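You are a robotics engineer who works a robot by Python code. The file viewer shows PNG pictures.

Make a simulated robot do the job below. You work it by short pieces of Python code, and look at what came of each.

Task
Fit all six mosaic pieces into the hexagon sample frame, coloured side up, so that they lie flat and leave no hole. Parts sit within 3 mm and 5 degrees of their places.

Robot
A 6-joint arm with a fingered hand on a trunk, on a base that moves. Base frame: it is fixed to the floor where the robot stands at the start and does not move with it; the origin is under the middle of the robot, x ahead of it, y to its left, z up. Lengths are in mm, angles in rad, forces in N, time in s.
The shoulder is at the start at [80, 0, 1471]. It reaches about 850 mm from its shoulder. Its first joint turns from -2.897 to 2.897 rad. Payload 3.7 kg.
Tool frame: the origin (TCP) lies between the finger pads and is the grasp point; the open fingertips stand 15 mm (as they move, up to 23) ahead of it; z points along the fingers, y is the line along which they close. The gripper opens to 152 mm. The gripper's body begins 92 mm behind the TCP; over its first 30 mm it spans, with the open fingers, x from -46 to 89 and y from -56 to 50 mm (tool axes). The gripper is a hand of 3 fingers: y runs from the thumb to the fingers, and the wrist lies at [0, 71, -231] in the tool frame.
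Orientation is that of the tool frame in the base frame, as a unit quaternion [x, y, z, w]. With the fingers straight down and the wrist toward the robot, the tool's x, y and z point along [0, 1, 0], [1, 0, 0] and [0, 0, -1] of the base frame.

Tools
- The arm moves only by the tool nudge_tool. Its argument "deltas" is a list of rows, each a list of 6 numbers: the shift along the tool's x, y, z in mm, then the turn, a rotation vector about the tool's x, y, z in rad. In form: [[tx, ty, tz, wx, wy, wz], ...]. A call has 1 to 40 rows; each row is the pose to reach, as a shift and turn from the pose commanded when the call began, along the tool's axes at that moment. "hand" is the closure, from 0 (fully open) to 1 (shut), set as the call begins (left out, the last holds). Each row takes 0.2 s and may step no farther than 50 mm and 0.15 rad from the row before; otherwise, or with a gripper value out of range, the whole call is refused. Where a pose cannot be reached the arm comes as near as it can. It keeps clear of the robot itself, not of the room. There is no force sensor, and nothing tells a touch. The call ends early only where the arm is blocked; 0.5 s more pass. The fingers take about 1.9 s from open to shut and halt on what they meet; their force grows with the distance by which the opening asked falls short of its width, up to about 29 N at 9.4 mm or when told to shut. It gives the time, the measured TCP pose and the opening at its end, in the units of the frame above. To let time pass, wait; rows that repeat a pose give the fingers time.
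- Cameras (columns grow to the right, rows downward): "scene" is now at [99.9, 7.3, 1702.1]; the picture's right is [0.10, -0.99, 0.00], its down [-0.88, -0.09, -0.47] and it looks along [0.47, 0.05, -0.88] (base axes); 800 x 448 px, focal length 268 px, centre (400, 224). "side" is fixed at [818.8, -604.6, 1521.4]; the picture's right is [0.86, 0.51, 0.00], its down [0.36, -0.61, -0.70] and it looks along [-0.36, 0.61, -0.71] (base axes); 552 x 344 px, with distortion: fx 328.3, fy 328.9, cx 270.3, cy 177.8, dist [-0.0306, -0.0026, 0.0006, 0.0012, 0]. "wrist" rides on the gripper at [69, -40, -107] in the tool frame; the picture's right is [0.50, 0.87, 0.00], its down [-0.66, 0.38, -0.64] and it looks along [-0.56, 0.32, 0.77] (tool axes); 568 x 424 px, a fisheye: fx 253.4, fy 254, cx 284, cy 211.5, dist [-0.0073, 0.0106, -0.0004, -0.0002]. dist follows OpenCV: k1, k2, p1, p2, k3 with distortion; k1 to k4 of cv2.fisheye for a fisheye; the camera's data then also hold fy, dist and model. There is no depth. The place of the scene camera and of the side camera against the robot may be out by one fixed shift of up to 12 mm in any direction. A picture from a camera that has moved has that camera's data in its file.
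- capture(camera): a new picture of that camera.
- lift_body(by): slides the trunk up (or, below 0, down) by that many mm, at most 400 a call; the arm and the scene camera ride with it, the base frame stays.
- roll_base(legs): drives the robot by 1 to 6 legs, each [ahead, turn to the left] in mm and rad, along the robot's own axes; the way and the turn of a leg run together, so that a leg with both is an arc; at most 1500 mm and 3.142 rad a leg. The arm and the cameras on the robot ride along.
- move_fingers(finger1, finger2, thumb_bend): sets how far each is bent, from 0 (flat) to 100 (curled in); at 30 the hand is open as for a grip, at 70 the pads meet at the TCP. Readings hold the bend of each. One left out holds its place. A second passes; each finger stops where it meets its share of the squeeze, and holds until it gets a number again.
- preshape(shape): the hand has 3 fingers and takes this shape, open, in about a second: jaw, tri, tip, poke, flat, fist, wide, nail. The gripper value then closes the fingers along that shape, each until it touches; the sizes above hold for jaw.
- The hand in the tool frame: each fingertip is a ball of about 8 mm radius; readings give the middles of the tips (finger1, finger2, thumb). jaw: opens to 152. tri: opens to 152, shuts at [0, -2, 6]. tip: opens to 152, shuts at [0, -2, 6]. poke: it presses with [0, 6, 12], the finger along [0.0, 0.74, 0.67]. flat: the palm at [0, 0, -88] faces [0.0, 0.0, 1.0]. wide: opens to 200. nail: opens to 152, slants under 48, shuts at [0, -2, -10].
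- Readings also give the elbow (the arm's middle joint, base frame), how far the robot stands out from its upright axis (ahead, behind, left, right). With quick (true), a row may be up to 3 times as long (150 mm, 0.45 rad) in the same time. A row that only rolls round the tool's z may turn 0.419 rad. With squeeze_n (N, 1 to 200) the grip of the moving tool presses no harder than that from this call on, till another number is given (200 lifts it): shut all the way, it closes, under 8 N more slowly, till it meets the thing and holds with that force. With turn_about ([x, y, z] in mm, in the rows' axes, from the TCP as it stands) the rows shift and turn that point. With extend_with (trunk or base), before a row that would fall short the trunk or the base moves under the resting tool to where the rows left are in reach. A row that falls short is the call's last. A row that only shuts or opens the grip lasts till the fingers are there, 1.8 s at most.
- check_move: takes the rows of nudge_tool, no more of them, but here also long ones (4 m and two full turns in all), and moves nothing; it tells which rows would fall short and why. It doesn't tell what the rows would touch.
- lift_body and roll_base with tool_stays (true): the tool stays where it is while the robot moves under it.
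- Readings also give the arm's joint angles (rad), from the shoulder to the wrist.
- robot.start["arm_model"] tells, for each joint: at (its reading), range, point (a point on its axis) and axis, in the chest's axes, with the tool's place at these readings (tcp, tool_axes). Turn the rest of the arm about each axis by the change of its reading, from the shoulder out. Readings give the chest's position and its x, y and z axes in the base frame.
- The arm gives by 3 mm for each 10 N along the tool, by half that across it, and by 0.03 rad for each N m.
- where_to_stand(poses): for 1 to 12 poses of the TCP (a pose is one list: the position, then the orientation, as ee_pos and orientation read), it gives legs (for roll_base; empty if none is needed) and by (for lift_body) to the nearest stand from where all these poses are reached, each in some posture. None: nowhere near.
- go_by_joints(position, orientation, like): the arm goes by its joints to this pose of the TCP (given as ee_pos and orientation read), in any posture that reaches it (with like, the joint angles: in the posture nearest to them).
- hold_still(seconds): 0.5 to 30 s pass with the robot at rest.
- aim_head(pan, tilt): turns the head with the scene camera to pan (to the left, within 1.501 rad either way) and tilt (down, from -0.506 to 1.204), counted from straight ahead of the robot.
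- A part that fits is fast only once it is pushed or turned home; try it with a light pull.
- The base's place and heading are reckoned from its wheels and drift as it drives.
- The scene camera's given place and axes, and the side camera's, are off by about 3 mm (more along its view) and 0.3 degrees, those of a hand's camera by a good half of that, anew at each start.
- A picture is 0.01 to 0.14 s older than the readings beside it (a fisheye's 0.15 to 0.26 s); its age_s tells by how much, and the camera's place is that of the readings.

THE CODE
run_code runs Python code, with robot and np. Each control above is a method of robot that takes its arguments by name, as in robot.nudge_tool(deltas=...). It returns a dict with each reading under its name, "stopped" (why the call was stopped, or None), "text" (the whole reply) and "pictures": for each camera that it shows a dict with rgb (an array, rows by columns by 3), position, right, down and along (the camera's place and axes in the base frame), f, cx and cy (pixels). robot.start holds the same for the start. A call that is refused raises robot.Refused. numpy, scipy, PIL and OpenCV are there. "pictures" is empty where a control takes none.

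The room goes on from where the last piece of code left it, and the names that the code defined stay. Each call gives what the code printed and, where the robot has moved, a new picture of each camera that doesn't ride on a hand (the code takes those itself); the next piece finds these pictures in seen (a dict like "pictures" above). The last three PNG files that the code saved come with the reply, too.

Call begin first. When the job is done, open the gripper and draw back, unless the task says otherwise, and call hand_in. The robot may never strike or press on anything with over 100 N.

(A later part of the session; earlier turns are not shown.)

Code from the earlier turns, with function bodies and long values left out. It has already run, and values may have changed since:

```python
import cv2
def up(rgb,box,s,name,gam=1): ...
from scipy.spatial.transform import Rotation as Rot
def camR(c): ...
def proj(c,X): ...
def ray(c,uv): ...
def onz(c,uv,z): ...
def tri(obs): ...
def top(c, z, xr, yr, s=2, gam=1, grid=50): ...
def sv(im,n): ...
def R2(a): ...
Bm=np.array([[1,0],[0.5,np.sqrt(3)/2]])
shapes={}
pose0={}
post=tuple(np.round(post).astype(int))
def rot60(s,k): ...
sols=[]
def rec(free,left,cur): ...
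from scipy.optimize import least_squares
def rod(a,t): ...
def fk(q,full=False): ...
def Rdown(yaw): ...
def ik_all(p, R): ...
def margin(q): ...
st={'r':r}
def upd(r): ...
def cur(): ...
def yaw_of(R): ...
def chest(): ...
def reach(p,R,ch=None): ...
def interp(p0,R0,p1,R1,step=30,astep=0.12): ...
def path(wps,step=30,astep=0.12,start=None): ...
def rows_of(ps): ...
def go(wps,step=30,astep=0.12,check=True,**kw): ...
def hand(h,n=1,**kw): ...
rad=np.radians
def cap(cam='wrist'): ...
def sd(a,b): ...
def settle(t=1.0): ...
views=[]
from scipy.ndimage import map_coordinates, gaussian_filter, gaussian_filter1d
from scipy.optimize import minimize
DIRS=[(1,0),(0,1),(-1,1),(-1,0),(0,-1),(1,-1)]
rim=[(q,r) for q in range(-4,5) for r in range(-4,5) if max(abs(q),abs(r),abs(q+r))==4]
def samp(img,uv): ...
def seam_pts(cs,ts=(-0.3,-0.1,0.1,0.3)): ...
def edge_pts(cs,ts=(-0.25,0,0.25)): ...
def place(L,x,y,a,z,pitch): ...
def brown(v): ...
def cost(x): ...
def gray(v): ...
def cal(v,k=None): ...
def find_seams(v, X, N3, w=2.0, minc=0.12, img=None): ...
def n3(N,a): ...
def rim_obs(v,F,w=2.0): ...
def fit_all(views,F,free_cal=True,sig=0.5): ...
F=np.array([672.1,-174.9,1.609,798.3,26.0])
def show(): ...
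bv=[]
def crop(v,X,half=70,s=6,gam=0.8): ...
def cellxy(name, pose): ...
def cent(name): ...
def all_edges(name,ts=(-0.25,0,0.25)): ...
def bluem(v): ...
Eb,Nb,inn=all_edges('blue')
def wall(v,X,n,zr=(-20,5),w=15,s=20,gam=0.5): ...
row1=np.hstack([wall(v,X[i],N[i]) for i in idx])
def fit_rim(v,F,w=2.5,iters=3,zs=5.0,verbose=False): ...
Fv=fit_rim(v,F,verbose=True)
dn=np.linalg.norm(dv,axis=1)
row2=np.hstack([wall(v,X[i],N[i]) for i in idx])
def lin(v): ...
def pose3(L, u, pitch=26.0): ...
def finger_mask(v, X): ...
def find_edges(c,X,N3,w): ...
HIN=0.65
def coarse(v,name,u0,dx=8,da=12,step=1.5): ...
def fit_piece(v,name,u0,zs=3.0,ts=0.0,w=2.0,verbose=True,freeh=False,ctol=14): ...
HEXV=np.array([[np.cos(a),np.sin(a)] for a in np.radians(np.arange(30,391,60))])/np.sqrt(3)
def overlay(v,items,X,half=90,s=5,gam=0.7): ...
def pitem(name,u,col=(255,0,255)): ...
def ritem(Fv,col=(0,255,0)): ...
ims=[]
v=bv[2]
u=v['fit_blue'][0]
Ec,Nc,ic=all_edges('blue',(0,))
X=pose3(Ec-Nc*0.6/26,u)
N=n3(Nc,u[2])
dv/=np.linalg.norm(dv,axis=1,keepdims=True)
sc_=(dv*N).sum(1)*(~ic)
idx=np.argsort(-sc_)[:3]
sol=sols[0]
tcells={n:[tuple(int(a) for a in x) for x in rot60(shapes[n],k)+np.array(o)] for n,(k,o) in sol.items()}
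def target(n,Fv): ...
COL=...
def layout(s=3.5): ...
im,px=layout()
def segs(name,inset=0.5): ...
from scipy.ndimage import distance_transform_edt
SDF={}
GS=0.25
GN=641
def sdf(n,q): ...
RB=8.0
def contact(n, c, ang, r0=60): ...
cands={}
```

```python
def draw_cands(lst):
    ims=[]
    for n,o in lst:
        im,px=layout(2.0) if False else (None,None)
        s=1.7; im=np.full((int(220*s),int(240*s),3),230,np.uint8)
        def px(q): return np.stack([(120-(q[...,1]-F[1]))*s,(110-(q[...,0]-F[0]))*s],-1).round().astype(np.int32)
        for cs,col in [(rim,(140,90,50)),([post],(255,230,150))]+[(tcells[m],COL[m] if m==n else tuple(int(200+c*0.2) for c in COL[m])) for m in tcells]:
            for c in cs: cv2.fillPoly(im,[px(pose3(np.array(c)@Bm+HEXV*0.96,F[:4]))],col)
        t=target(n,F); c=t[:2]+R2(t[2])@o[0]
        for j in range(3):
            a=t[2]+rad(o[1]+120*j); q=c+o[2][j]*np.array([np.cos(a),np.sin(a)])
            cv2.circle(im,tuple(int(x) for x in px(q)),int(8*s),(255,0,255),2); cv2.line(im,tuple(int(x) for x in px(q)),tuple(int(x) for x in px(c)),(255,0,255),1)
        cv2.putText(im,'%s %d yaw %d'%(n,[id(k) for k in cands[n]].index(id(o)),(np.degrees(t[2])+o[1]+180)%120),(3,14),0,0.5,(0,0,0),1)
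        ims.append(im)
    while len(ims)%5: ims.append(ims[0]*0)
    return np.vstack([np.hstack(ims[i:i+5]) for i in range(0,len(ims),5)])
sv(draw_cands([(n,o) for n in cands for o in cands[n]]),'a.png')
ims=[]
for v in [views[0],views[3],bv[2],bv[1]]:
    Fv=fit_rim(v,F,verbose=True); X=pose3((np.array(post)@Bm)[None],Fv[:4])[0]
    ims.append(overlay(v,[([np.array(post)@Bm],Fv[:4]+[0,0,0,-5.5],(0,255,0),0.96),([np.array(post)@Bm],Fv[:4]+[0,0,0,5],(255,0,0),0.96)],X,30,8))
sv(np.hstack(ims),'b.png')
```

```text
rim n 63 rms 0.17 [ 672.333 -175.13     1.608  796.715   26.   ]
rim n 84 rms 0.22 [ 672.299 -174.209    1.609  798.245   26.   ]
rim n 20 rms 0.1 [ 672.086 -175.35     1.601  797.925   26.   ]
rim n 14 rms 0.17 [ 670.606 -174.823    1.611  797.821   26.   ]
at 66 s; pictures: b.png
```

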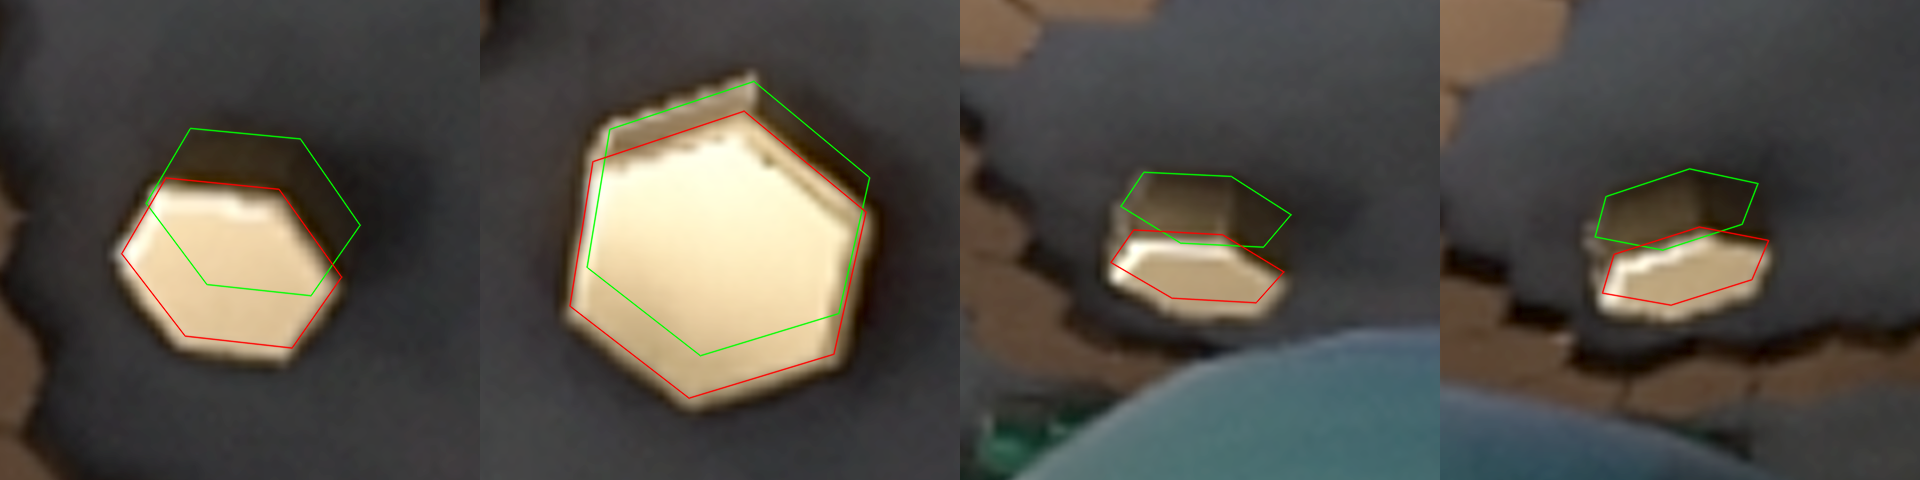

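View /workdir/runs/start0/a.png

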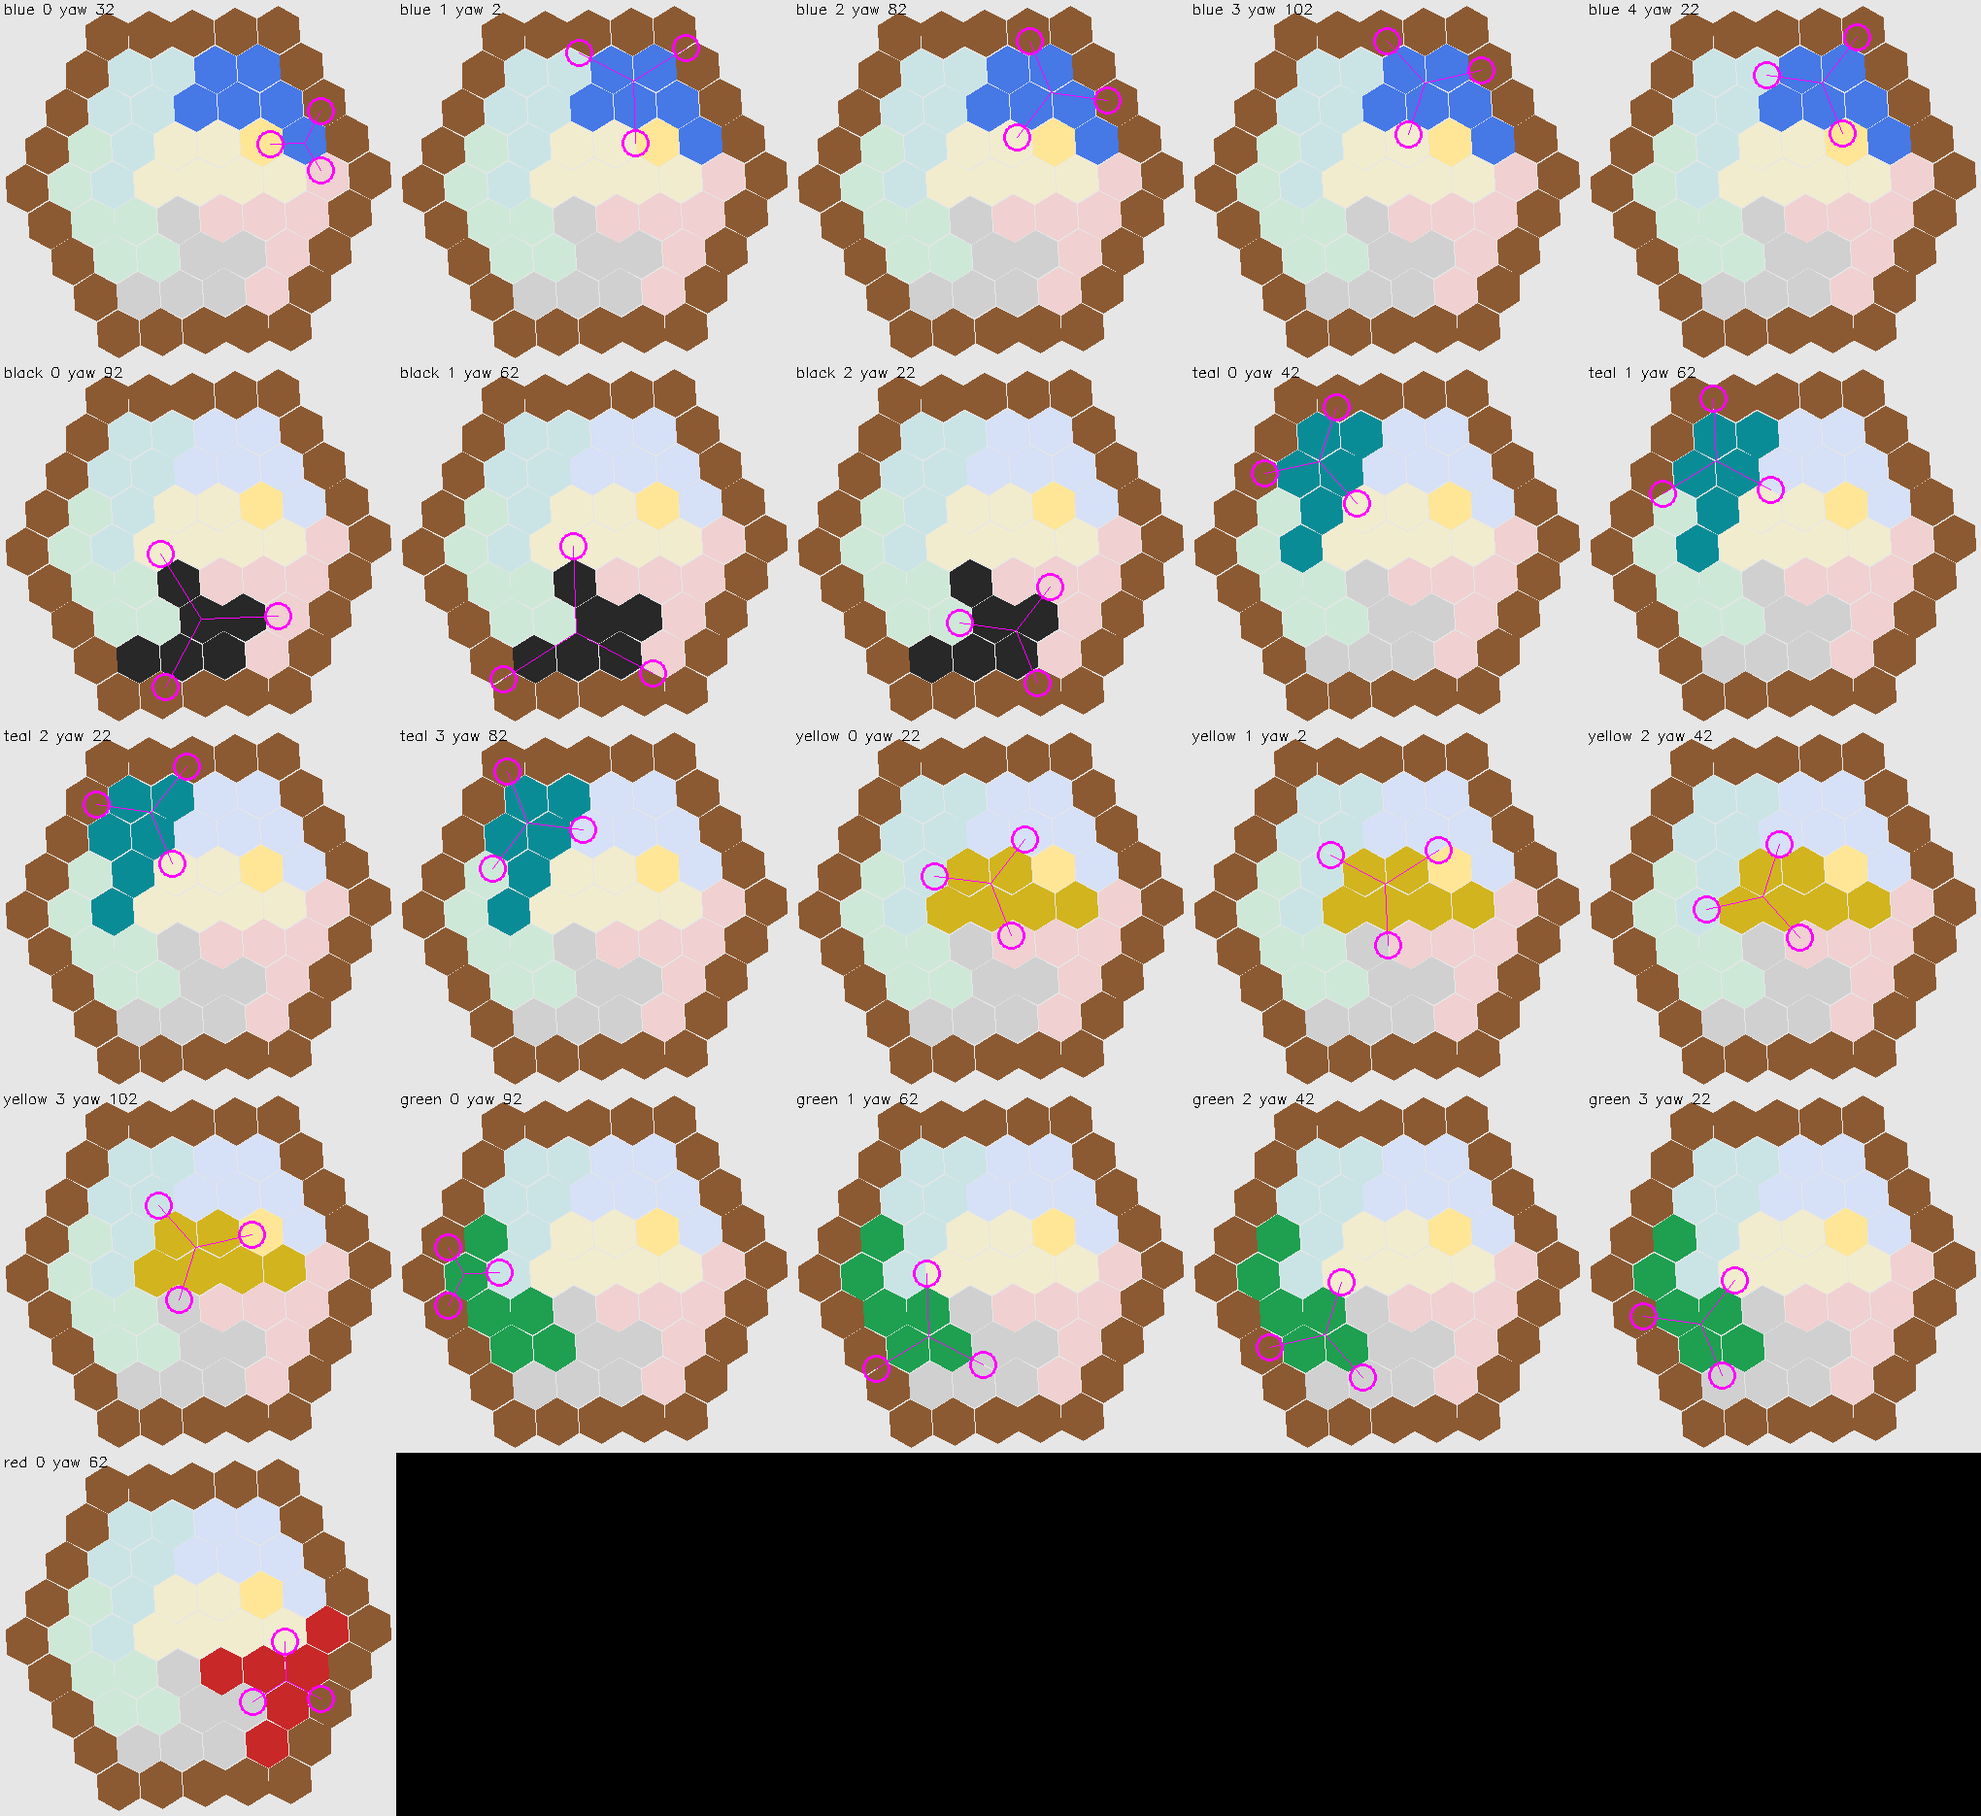

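```python
allv=views+bv
TCr=Rot.from_matrix(np.array([v['tool'][1].T@camR(v).T for v in allv])).mean().as_matrix()
TCp=np.array([69.2,-40.0,-107.4])
print(np.mean([v['tool'][1].T@(v['position']-v['tool'][0]) for v in allv],0), TCr.T.round(4))
def setcam(v,p,R):
    v['tool']=(np.array(p,float),R); v['position']=p+R@TCp; v['right'],v['down'],v['along']=(R@TCr).T; return v
def capt():
    v=cap(); p,R=v['tool']
    # average the two noisy readings of the pose
    Rc=camR(v).T@TCr.T; R2_=Rot.from_matrix(np.array([R,Rc])).mean().as_matrix(); p2=(p+v['position']-R2_@TCp)/2
    return setcam(v,p2,R2_)
tc=setcam(dict(views[0]),np.zeros(3),np.eye(3))
e=np.array([np.cos(rad(30)),np.sin(rad(30)),0]); nn=np.array([np.sin(rad(30)),-np.cos(rad(30)),0])
for rr,uvs in [(84.5,[(434.5,129),(452.5,181.8)]),(35,[(370.7,150.7),(420.7,184.3)]),(23.3,[(348.6,158),(398,186.4)])]:
    for uv in uvs:
        d=ray(tc,uv)[0]; t=(9.5-TCp@nn)/(d@nn); X=TCp+t*d; print(rr,round(X@e,1),round(X[2],1))
SH=np.array([316.5,-1.5])
def grasp_pose(n,o,u,j):
    c=np.array(u[:2])+R2(u[2])@o[0]; yaw=(u[2]+rad(o[1])-np.pi+j*2*np.pi/3+np.pi)%(2*np.pi)-np.pi
    return c,yaw
def best_h(c,yaw,zs=(796,850),hs=range(1150,1480,10)):
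    cp,cR=chest(); out=[]
    for h in hs: out.append(min(reach([c[0],c[1],z],Rdown(yaw),(np.array([cp[0],cp[1],h]),cR))[0] for z in zs))
    out=np.array(out); hs=np.array(hs); g=hs[out>0.1]
    return (int(g.min()),int(g.max()),round(out.max(),2)) if len(g) else None
est={n:np.r_[pose0[n][0]+[1,-8],pose0[n][1],791.3] for n in shapes}
est['blue']=np.array([501.4,-242.3,rad(-34.3),791.3])
for n in shapes:
    for i,o in enumerate(cands[n]):
        for j in range(3):
            c,y=grasp_pose(n,o,est[n],j); c2,y2=grasp_pose(n,o,target(n,F),j)
            a=best_h(c,y,(796,835)); b=best_h(c2,y2,(805,840))
            if a and b: print(n,i,j,'pick yaw %.0f'%np.degrees(y),a,'place yaw %.0f'%np.degrees(y2),b)
```

```text
[  68.55118441  -40.30268106 -108.06083773] [[ 0.5003  0.8659 -0.0009]
 [-0.6627  0.3822 -0.644 ]
 [-0.5573  0.3228  0.765 ]]
84.5 79.9 -15.0
84.5 68.8 -48.2
35 49.5 -10.3
35 58.8 -42.9
23.3 39.0 -8.2
23.3 51.4 -39.2
blue 0 0 pick yaw 146 (1260, 1470, np.float64(0.35)) place yaw -88 (1390, 1390, np.float64(0.12))
blue 1 2 pick yaw 116 (1370, 1470, np.float64(0.18)) place yaw -118 (1290, 1420, np.float64(0.47))
blue 2 2 pick yaw 76 (1250, 1470, np.float64(0.81)) place yaw -158 (1170, 1470, np.float64(0.86))
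blue 3 2 pick yaw 96 (1210, 1470, np.float64(0.72)) place yaw -138 (1220, 1450, np.float64(0.69))
blue 4 1 pick yaw 16 (1440, 1470, np.float64(0.22)) place yaw 142 (1310, 1470, np.float64(0.26))
blue 4 2 pick yaw 136 (1390, 1470, np.float64(0.17)) place yaw -98 (1350, 1390, np.float64(0.25))
black 0 0 pick yaw -112 (1430, 1470, np.float64(0.23)) place yaw -148 (1270, 1470, np.float64(0.72))
black 0 2 pick yaw 128 (1330, 1470, np.float64(0.63)) place yaw 92 (1260, 1470, np.float64(0.75))
black 1 0 pick yaw -142 (1330, 1470, np.float64(0.52)) place yaw -178 (1210, 1470, np.float64(0.7))
black 1 2 pick yaw 98 (1320, 1470, np.float64(0.67)) place yaw 62 (1370, 1470, np.float64(0.41))
black 2 1 pick yaw 58 (1410, 1470, np.float64(0.3)) place yaw 22 (1460, 1470, np.float64(0.17))
teal 0 0 pick yaw -95 (1270, 1430, np.float64(0.54)) place yaw 42 (1400, 1420, np.float64(0.19))
teal 0 2 pick yaw 145 (1150, 1470, np.float64(0.84)) place yaw -78 (1400, 1420, np.float64(0.19))
teal 1 0 pick yaw -75 (1340, 1400, np.float64(0.32)) place yaw 62 (1360, 1440, np.float64(0.39))
teal 2 2 pick yaw 125 (1210, 1470, np.float64(0.78)) place yaw -98 (1360, 1430, np.float64(0.37))
teal 3 1 pick yaw 65 (1370, 1380, np.float64(0.15)) place yaw -158 (1180, 1470, np.float64(0.9))
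yellow 0 2 pick yaw 162 (1340, 1380, np.float64(0.14)) place yaw -98 (1390, 1450, np.float64(0.33))
yellow 1 2 pick yaw 142 (1150, 1370, np.float64(0.59)) place yaw -118 (1330, 1470, np.float64(0.55))
yellow 2 0 pick yaw -178 (1350, 1370, np.float64(0.12)) place yaw -78 (1430, 1450, np.float64(0.19))
yellow 3 2 pick yaw 122 (1150, 1340, np.float64(0.7)) place yaw -138 (1260, 1470, np.float64(0.73))
green 1 2 pick yaw 124 (1150, 1360, np.float64(0.67)) place yaw -178 (1200, 1470, np.float64(0.58))
green 2 0 pick yaw -136 (1150, 1320, np.float64(0.57)) place yaw -78 (1460, 1470, np.float64(0.15))
green 3 0 pick yaw -156 (1150, 1330, np.float64(0.75)) place yaw -98 (1410, 1470, np.float64(0.3))
green 3 2 pick yaw 84 (1150, 1260, np.float64(0.43)) place yaw 142 (1230, 1470, np.float64(0.36))
red 0 0 pick yaw -74 (1160, 1460, np.float64(0.87)) place yaw 62 (1320, 1470, np.float64(0.56))
at 66 s; pictures: none, as the robot has not moved
```

```python
def finger_pts(t):
    t=np.array(t,float); rr=np.hypot(t[0],t[1]); e=np.array([t[0],t[1],0])/rr
    j1=e*np.interp(rr,[5,23.3,35,84.5],[22,39,49.5,80])+[0,0,np.interp(rr,[5,23.3,35,84.5],[-6,-8.2,-10.3,-15])]
    j2=e*np.interp(rr,[5,23.3,35,84.5],[39,51.4,58.8,69])+[0,0,np.interp(rr,[5,23.3,35,84.5],[-35,-39.2,-42.9,-48.2])]
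    j3=e*38+[0,0,-100]
    out=[(t+(j1-t)*s,10.5+2*s) for s in np.linspace(0,1,5)]+[(j1+(j2-j1)*s,12.5+s) for s in np.linspace(0,1,6)]+[(j2+(j3-j2)*s,14) for s in np.linspace(0,1,10)]
    return out
def hr(r): return float((84.5-r)/76.5)
def look(n,u0,dx=8,da=12,zs=3.0,ts=0.0,wait=0.6,verbose=True,ctol=14):
    if wait: settle(wait)
    v=capt(); u=coarse(v,n,u0[:4],dx,da) if dx else np.array(u0); u[3]=u0[3]
    u=fit_piece(v,n,u,zs=zs,ts=ts,verbose=verbose,ctol=ctol); return v,u
def tips_w(v=None):
    p,R=cur(); return p+np.array(st['r']['fingertips'])@R.T
def titem(v):
    p,R=v['tool']; return p+np.array(v['tips'])@R.T
def ovl(v,n,u,extra=[],half=100,s=4.5,X=None):
    X=[u[0],u[1],u[3]] if X is None else X
    im=overlay(v,[pitem(n,u)]+extra,X,half,int(s)); s=int(s); c=cal(v); u0=proj(c,np.array(X,float))
    for q in titem(v):
        uv=(proj(c,q)-u0+half)*s; rr=8/np.linalg.norm(q-c['position'])*253.5*s
        cv2.circle(im,(int(uv[0]),int(uv[1])),int(rr),(255,255,0),1,cv2.LINE_AA)
    return im
n='blue'; o=cands[n][3]; j=2
c,y=grasp_pose(n,o,est[n],j)
go([(cur()[0]+[0,0,10],cur()[1]),([c[0],c[1],840],Rdown(y))],hand=hr(o[2].max()+7))
v,u=look(n,est[n]); show(); est[n]=u[:4]
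sv(ovl(v,n,u,half=120),'a.png')
```

```text
blue n 87 med 0.21 xy [ 501.92 -241.53] a -34.3 z 791.17 tilt [-0. -0.] h [0.67 0.98]
t 69.2 p [ 502.6 -255.2  840.6] yaw 95.7 tilt 0.0 w 66.9 tip tips [[35.6, 20.8, 6.1], [-36.2, 20.0, 6.7], [-0.4, -42.0, 5.3]] q [0.803, -0.124, 0.0, 1.801, -0.454, -1.138, -2.396] chest [236.7, -1.3, 1420.5]
at 69 s; pictures: scene, side, a.png
```

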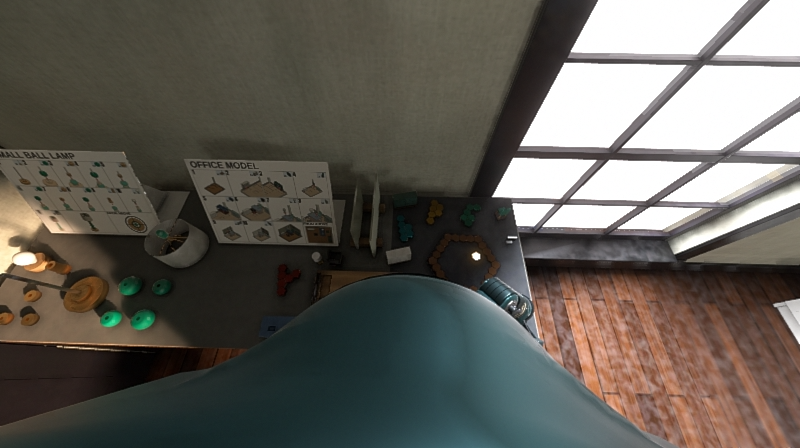

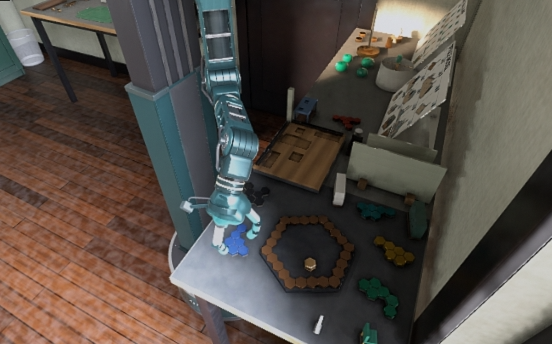

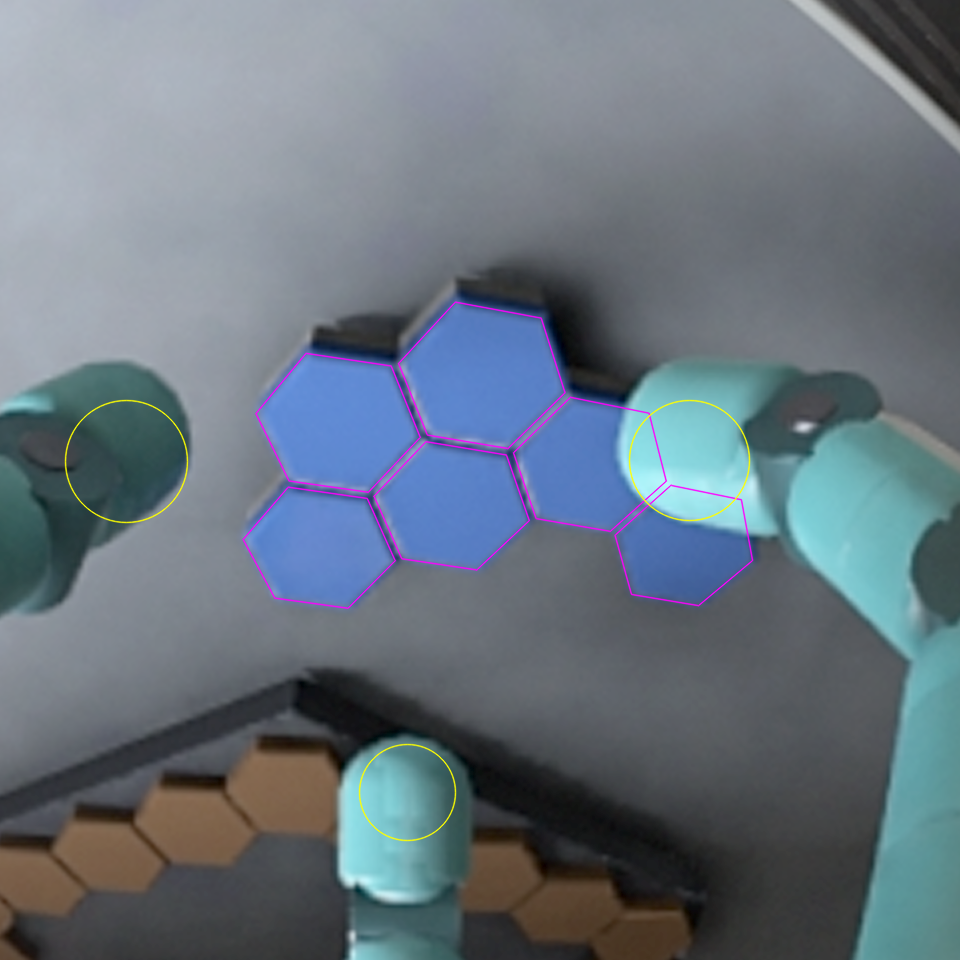

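```python
def rel(d=(0,0,0),dyaw=0,rows=1,rv=None,**kw):
    # shift in base axes, turn about vertical through the TCP
    p,R=cur(); d=np.array(d,float); w=np.array([0,0,dyaw],float) if rv is None else np.array(rv,float)
    rows=max(rows,int(np.ceil(np.linalg.norm(d)/40)),int(np.ceil(np.linalg.norm(w)/0.12)))
    return upd(robot.nudge_tool(deltas=[[float(x) for x in np.r_[R.T@d*i/rows,R.T@w*i/rows]] for i in range(1,rows+1)],**kw))
def wrap(a): return (a+np.pi)%(2*np.pi)-np.pi
c,y=grasp_pose(n,o,u,j)
go([([c[0],c[1],812],Rdown(y))],step=10)
v,u=look(n,u,dx=3,da=3); c,y=grasp_pose(n,o,u,j); p,R=v['tool']
rel(np.r_[c-p[:2],(u[3]+12)-p[2]],wrap(y-yaw_of(R)),2)
log=[]
for i in range(10):
    v,u=look(n,u,dx=0,verbose=False); p,R=v['tool']; c,y=grasp_pose(n,o,u,j)
    print(i,'z',p[2].round(2),'z above top',(p[2]-u[3]).round(2),'dxy',(c-p[:2]).round(2),'dyaw',np.degrees(wrap(y-yaw_of(R))).round(2),'tips z',np.array(v['tips'])[:,2], 'r',np.hypot(*np.array(v['tips'])[:,:2].T).round(1))
    log.append(v)
    if i>0 and (log[0]['tool'][0][2]-log[0]['fit_blue'][0][3])-(p[2]-u[3])<i-1.2: break
    if i<9: rel([0,0,-1])
sv(np.hstack([ovl(x,n,x['fit_blue'][0],half=110,s=4) for x in (log[0],log[-1])]),'a.png')
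```

```text
blue n 93 med 0.24 xy [ 501.46 -241.75] a -34.22 z 790.67 tilt [-0. -0.] h [0.62 0.85]
0 z 802.97 z above top 11.48 dxy [ 0.11 -0.16] dyaw -0.08 tips z [6.1 6.7 5.3] r [41.2 41.4 42. ]
1 z 801.82 z above top 10.47 dxy [ 0.08 -0.1 ] dyaw -0.09 tips z [6.1 6.7 5.3] r [41.2 41.4 42. ]
2 z 800.29 z above top 9.44 dxy [ 0.2  -0.05] dyaw 0.03 tips z [6.1 6.7 5.3] r [41.2 41.4 42. ]
3 z 800.15 z above top 9.51 dxy [ 0.17 -0.05] dyaw -0.03 tips z [6.1 6.7 5.3] r [41.2 41.4 42. ]
4 z 800.31 z above top 8.52 dxy [0.13 0.08] dyaw 0.05 tips z [6.1 6.7 5.3] r [41.2 41.4 42. ]
5 z 798.34 z above top 7.03 dxy [0.38 0.1 ] dyaw 0.11 tips z [6.1 6.7 5.3] r [41.2 41.4 42. ]
6 z 797.48 z above top 5.99 dxy [0.36 0.16] dyaw 0.08 tips z [6.1 6.7 5.3] r [41.2 41.4 42. ]
7 z 796.39 z above top 4.95 dxy [0.12 0.2 ] dyaw 0.01 tips z [6.1 6.7 5.3] r [41.2 41.4 42. ]
8 z 795.15 z above top 4.37 dxy [0.15 0.11] dyaw 0.01 tips z [6.1 6.7 5.3] r [41.2 41.4 42. ]
9 z 794.97 z above top 4.18 dxy [0.06 0.06] dyaw -0.12 tips z [6.1 6.7 5.3] r [41.2 41.4 42. ]
at 82 s; pictures: scene, side, a.png
```

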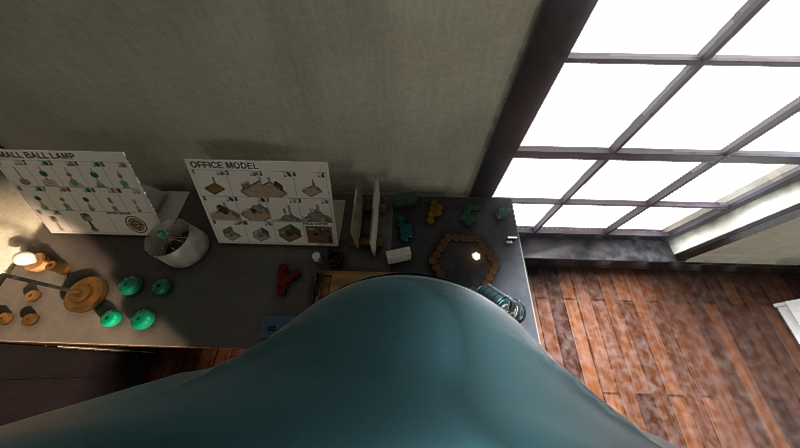

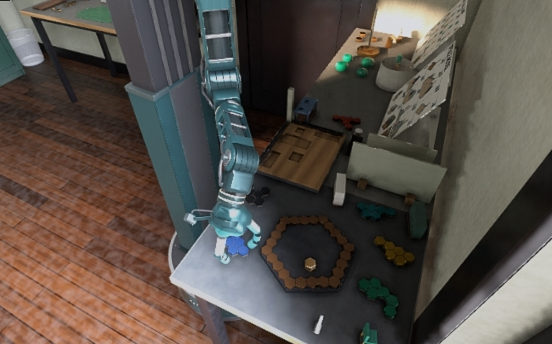

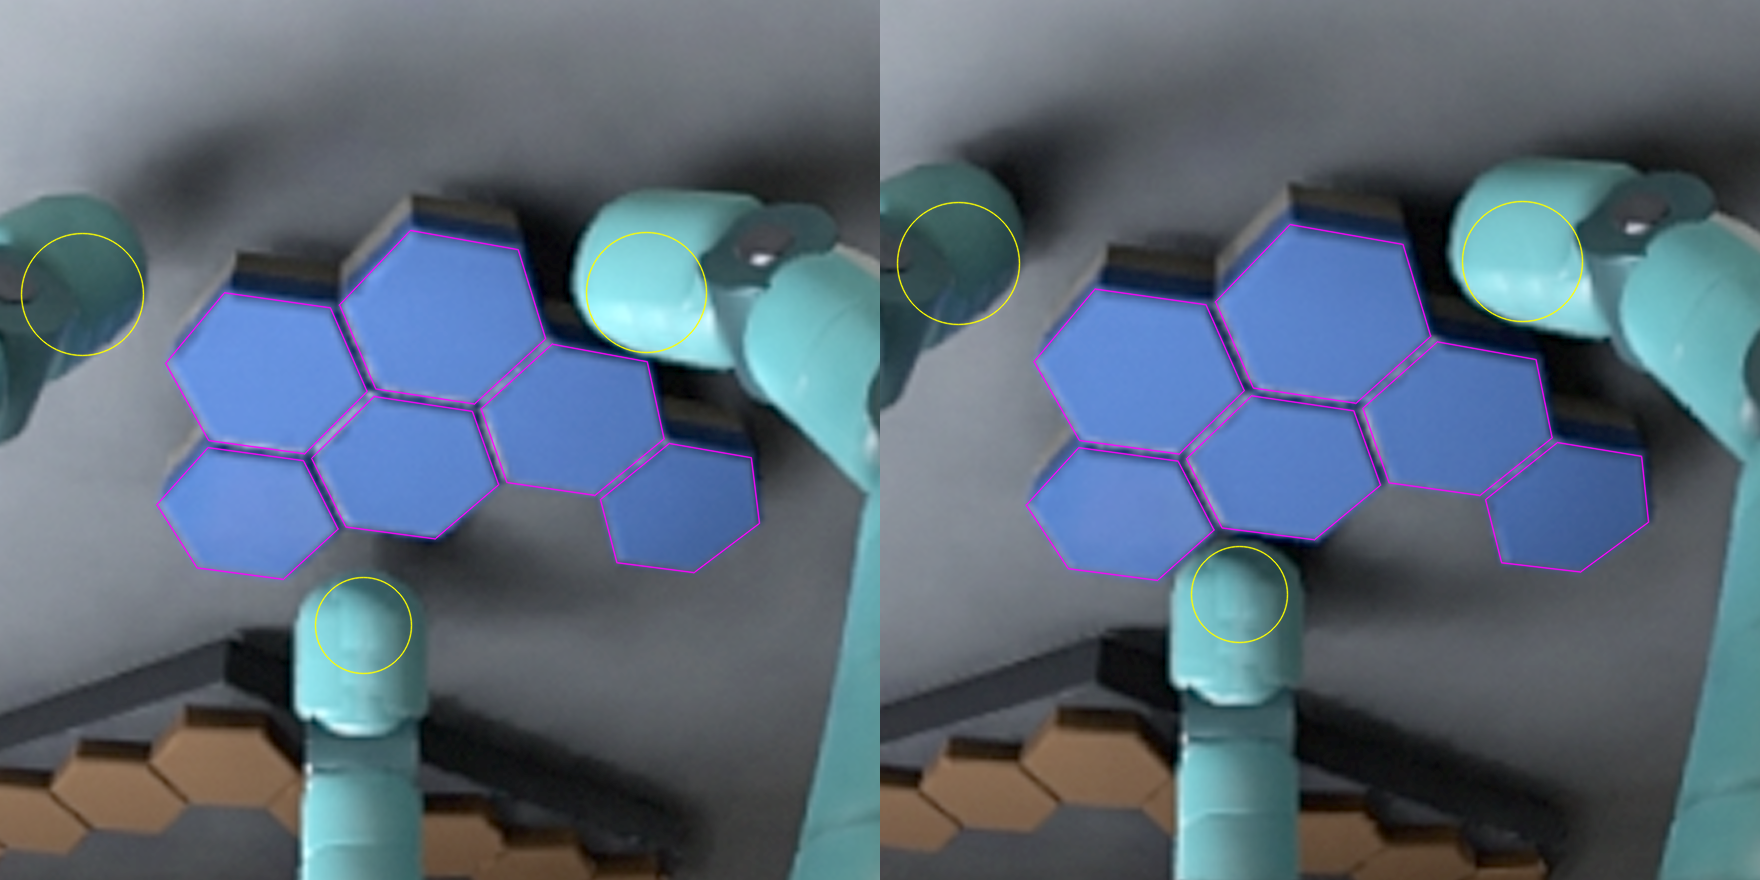

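```python
for i in range(3):
    rel([0,0,-1])
    v,u=look(n,u,dx=0,verbose=False); p,R=v['tool']; c,y=grasp_pose(n,o,u,j)
    print(i,'z',p[2].round(2),'z above top',(p[2]-u[3]).round(2),'dxy',(c-p[:2]).round(2),'dyaw',np.degrees(wrap(y-yaw_of(R))).round(2),'tips z',np.array(v['tips'])[:,2], 'r',np.hypot(*np.array(v['tips'])[:,:2].T).round(1))
    log.append(v)
    if p[2]-u[3]>4.18-(i+1)*0.4 and i>=1: break
dif=lambda a,b:np.clip(128+3*(a['rgb'].astype(int)-b['rgb']),0,255).astype(np.uint8)
sv(cv2.resize(np.hstack([dif(log[-1],log[9]),dif(log[9],log[7])]),None,fx=1.6,fy=1.6),'a.png')
```

```text
0 z 795.71 z above top 4.69 dxy [-0.02  0.22] dyaw -0.06 tips z [6.1 6.7 5.3] r [41.2 41.4 42. ]
1 z 795.28 z above top 4.13 dxy [-0.32  0.26] dyaw -0.12 tips z [6.1 6.7 5.3] r [41.2 41.4 42. ]
at 84 s; pictures: scene, side, a.png
```

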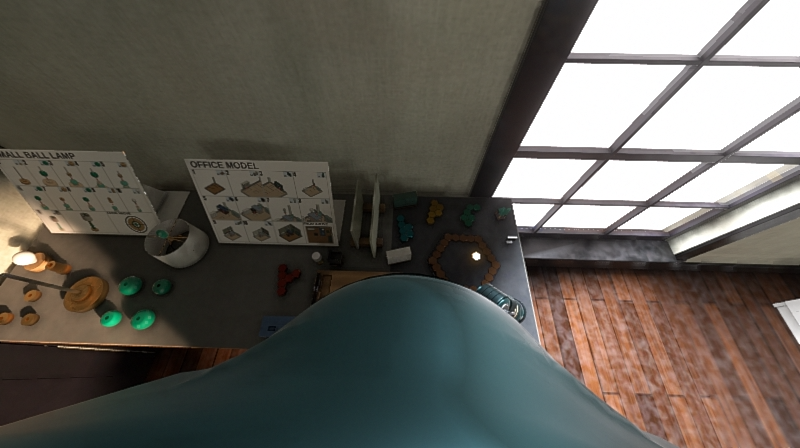

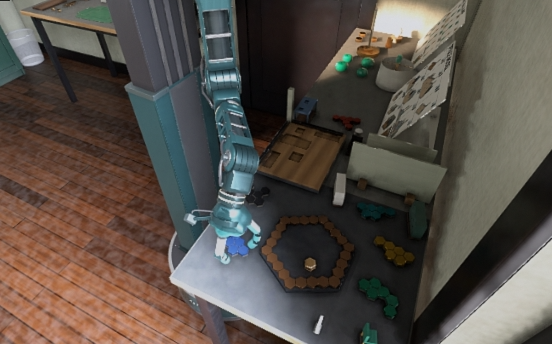

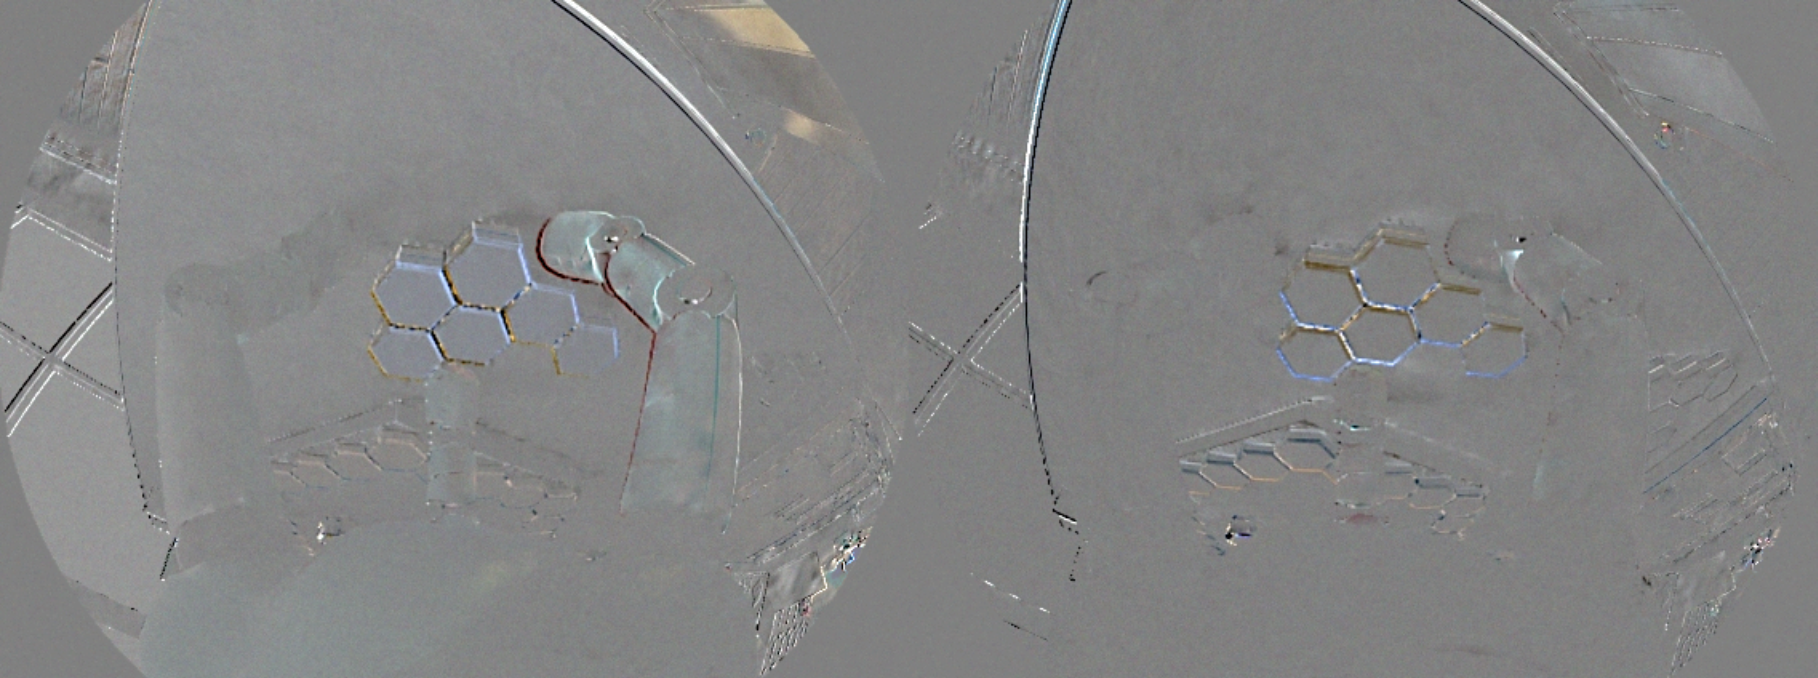

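```python
def err(n,o,j,v,u):
    p,R=v['tool']; c,y=grasp_pose(n,o,u,j); return c-p[:2],p[2]-u[3],wrap(y-yaw_of(R))
def pr(n,o,j,v,u):
    d,h,a=err(n,o,j,v,u); t=np.array(v['tips'])
    print('h %.2f'%h,'dxy',d.round(2),'dyaw %.2f'%np.degrees(a),'ztop %.1f'%u[3],'tilt',np.degrees(u[4:6]).round(1),'tips z',t[:,2],'r',np.hypot(t[:,0],t[:,1]).round(1))
rel([0,0,5],rows=2); v,u=look(n,u,dx=0,verbose=False); pr(n,o,j,v,u)
d,h,a=err(n,o,j,v,u)
if abs(h-7)>0.5 or np.linalg.norm(d)>0.6:
    rel(np.r_[d,7-h],a); v,u=look(n,u,dx=0,verbose=False); pr(n,o,j,v,u)
hand(1.0,3,squeeze_n=8); show()
v,u=look(n,u,dx=3,da=3,ts=0.05); pr(n,o,j,v,u); v1,u1=v,u
rel([0,0,16],rows=4); u=u+[0,0,0,16,0,0]
v,u=look(n,u,dx=3,da=3,ts=0.05); pr(n,o,j,v,u)
sv(np.hstack([ovl(v1,n,u1,half=110,s=4),ovl(v,n,u,half=110,s=4)]),'a.png')
```

```text
h 6.25 dxy [0.1 0.3] dyaw -0.11 ztop 791.3 tilt [ 0. -0.] tips z [7.2 5.4 5.3] r [43.3 42.2 42. ]
h 7.19 dxy [0.25 0.03] dyaw 0.04 ztop 791.4 tilt [ 0. -0.] tips z [7.2 5.4 5.3] r [43.3 42.2 42. ]
t 87.7 p [ 500.5 -254.9  799.3] yaw 95.7 tilt 0.0 w 47.9 tip tips [[27.5, 16.2, 6.5], [-28.1, 15.4, 6.0], [0.1, -31.5, 6.0]] q [0.803, -0.115, 0.0, 1.632, -0.494, -0.997, -2.313] chest [237.2, -0.9, 1420.7]
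blue n 75 med 0.23 xy [ 503.1  -241.99] a -32.76 z 791.35 tilt [ 0.32 -0.12] h [0.61 0.78]
h 7.05 dxy [ 2.4  -0.13] dyaw 1.52 ztop 791.3 tilt [ 0.3 -0.1] tips z [6.5 4.4 6. ] r [31.9 32.7 31.5]
blue n 77 med 0.23 xy [ 502.76 -241.25] a -32.77 z 806.16 tilt [ 0.03 -0.43] h [0.67 0.8 ]
h 7.07 dxy [ 2.29 -0.2 ] dyaw 1.44 ztop 806.2 tilt [ 0.  -0.4] tips z [6.5 4.4 6. ] r [31.9 32.7 31.5]
at 90 s; pictures: scene, side, a.png
```

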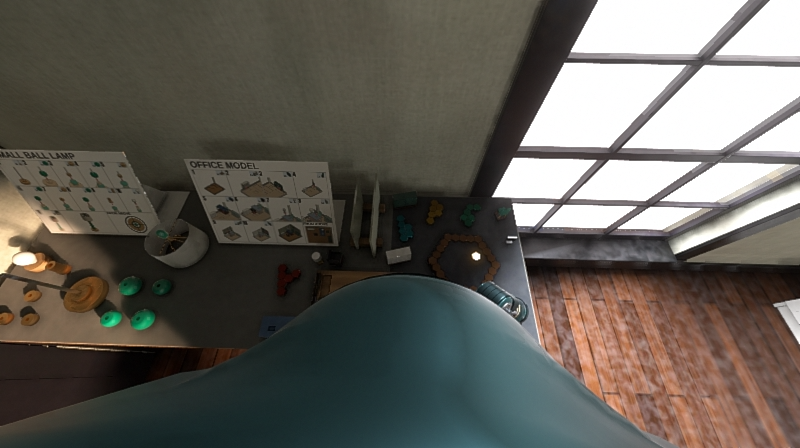

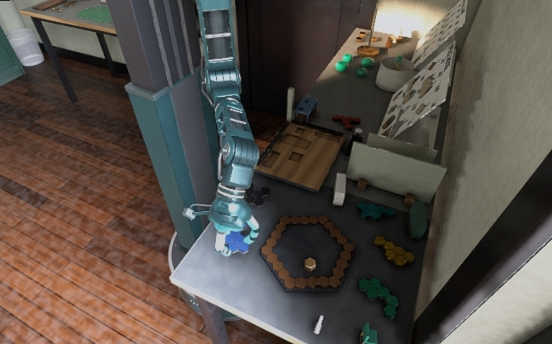

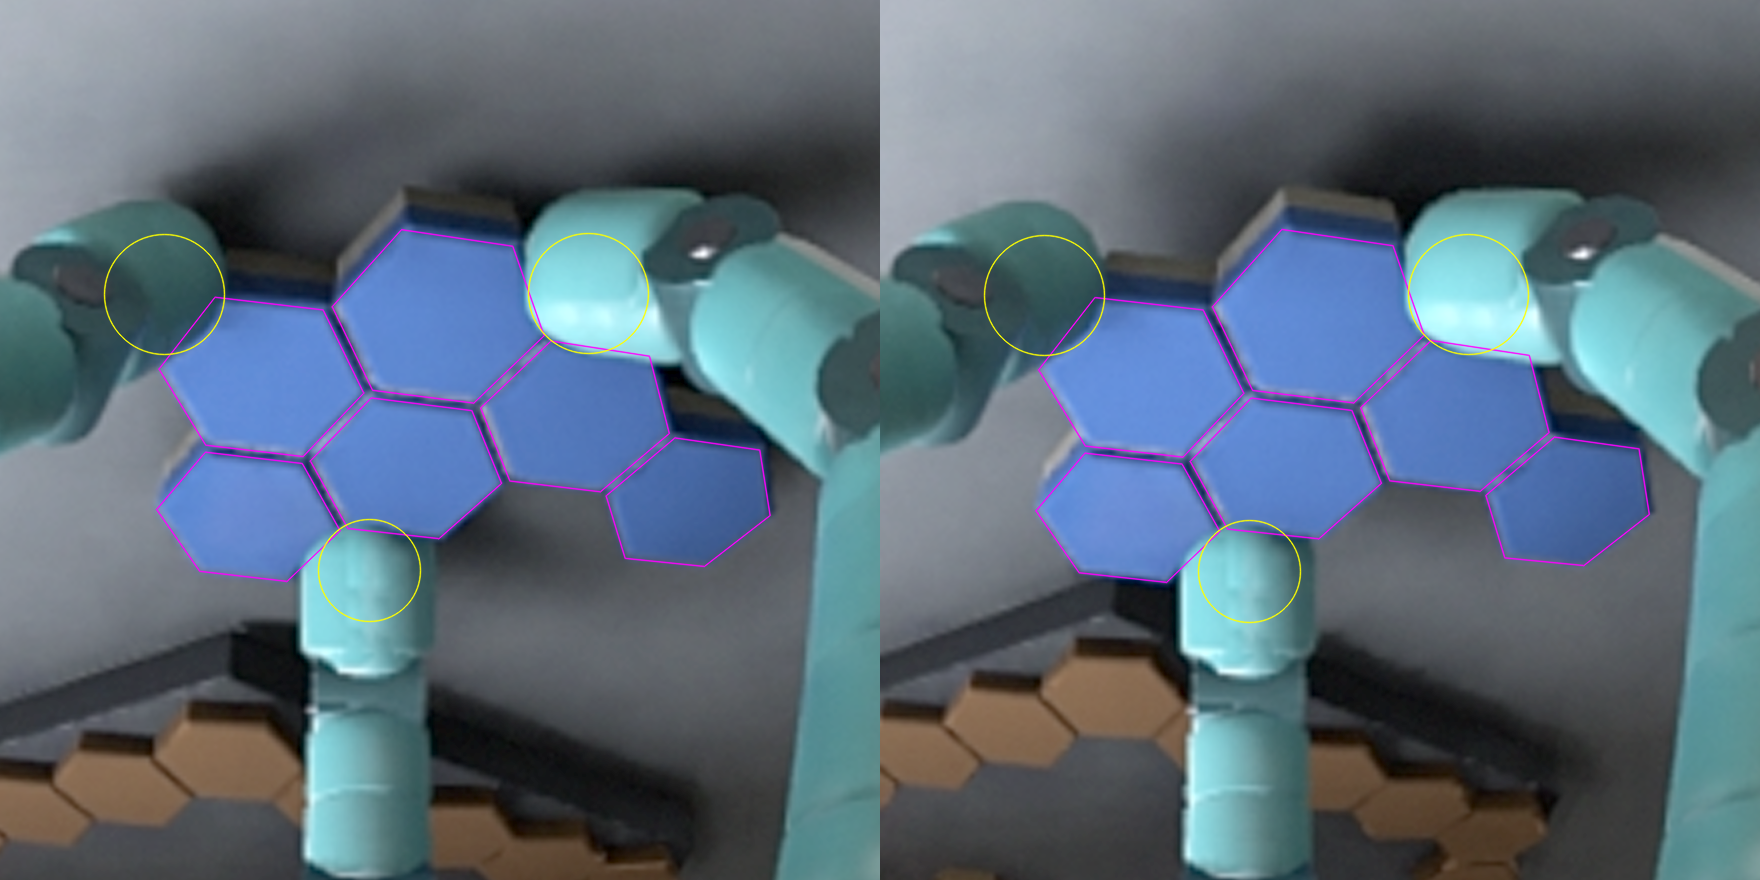

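```python
def inhand(v,u):
    p,R=v['tool']; Rp=Rot.from_rotvec([u[4],u[5],0]).as_matrix()@rod([0,0,1],u[2])
    return R.T@(np.array([u[0],u[1],u[3]])-p),R.T@Rp
def held_u(G,p,R):
    c=p+R@G[0]; Rp=R@G[1]; z=Rp[:,2]; ax=np.cross([0,0,1],z); s=np.linalg.norm(ax); rv=ax/max(s,1e-9)*np.arcsin(min(s,1))
    Ry=Rot.from_rotvec(rv).as_matrix().T@Rp
    return np.array([c[0],c[1],np.arctan2(Ry[1,0],Ry[0,0]),c[2],rv[0],rv[1]])
def tool_for(G,t,ztop):
    R=rod([0,0,1],t[2])@G[1].T; return np.array([t[0],t[1],ztop])-R@G[0],R
def plan_turn(wps,m=0.07,step=25,astep=0.09,maxtilt=35):
    # wps: list of (p,yaw) with unwrapped yaw; first is the start
    Ps=[];Ys=[]
    for (p0,y0),(p1,y1) in zip(wps[:-1],wps[1:]):
        p0=np.array(p0,float);p1=np.array(p1,float)
        k=max(1,int(np.ceil(np.linalg.norm(p1-p0)/step)),int(np.ceil(abs(y1-y0)/astep)))
        for i in range(1,k+1): Ps.append(p0+(p1-p0)*i/k); Ys.append(y0+(y1-y0)*i/k)
    sh=chest()[0][:2]+chest()[1][:2,0]*80
    def RR(p,y,t):
        e=p[:2]-sh; e/=np.linalg.norm(e); return rod([e[1],-e[0],0],t)@Rdown(y)
    T=[]
    for p,y in zip(Ps,Ys):
        for t in range(0,maxtilt+1):
            if reach(p,RR(p,y,rad(t)))[0]>m: break
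        else: raise Exception('no tilt for %s %s'%(p,np.degrees(y)))
        T.append(t)
    T=np.array(T,float)
    for i in range(1,len(T)): T[i]=max(T[i],T[i-1]-2.5)
    for i in range(len(T)-2,-1,-1): T[i]=max(T[i],T[i+1]-2.5)
    ps=[(p,RR(p,y,rad(t))) for p,y,t in zip(Ps,Ys,T)]
    ms=[reach(*x) for x in ps]; Q=np.array([x[1] for x in ms])
    print('rows',len(ps),'tilt max',T.max(),'ends',T[0],T[-1],'margin',round(min(x[0] for x in ms),2),'max dq',np.abs(np.diff(Q,axis=0)).max().round(2) if len(Q)>1 else 0,'min elbow',Q[:,2].min().round(2))
    return ps
def run(ps,**kw):
    while ps:
        p0,R0=cur(); k=0
        while k<min(40,len(ps)) and Rot.from_matrix(R0.T@ps[k][1]).magnitude()<2.8: k+=1
        rows=rows_of(ps[:k]); r=upd(robot.nudge_tool(deltas=rows,**kw)); ps=ps[k:]
        if r.get('stopped') or 'out of reach' in r['text']: raise Exception(r['text'])
G=inhand(v,u); print(G[0])
pt,Rt=tool_for(G,target(n,F),830); yt=yaw_of(Rt); print(pt,np.degrees(yt))
p,R=cur(); y0=yaw_of(R)
ps=plan_turn([(p,y0),([p[0],p[1],850],y0),([670,-200,850],rad(60)),([700,-190,850],rad(0)),([700,-190,850],rad(-60)),([pt[0],pt[1],850],yt)])
print(robot.check_move(deltas=rows_of(ps[:35]))['text'])
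```

```text
[-2.94159556 12.4469753   7.0727077 ]
[ 733.40641062 -199.56773737  837.08787871] -139.25081809943092
rows 50 tilt max 23.0 ends 0.0 0.0 margin 0.07 max dq 0.16 min elbow 0.82
every row is in reach
fingertips at the last pose, as now bent (base frame): [[735.0, -195.0, 853.0], [685.0, -219.0, 845.0], [691.0, -165.0, 840.0]]
at 90 s; pictures: scene, side
```

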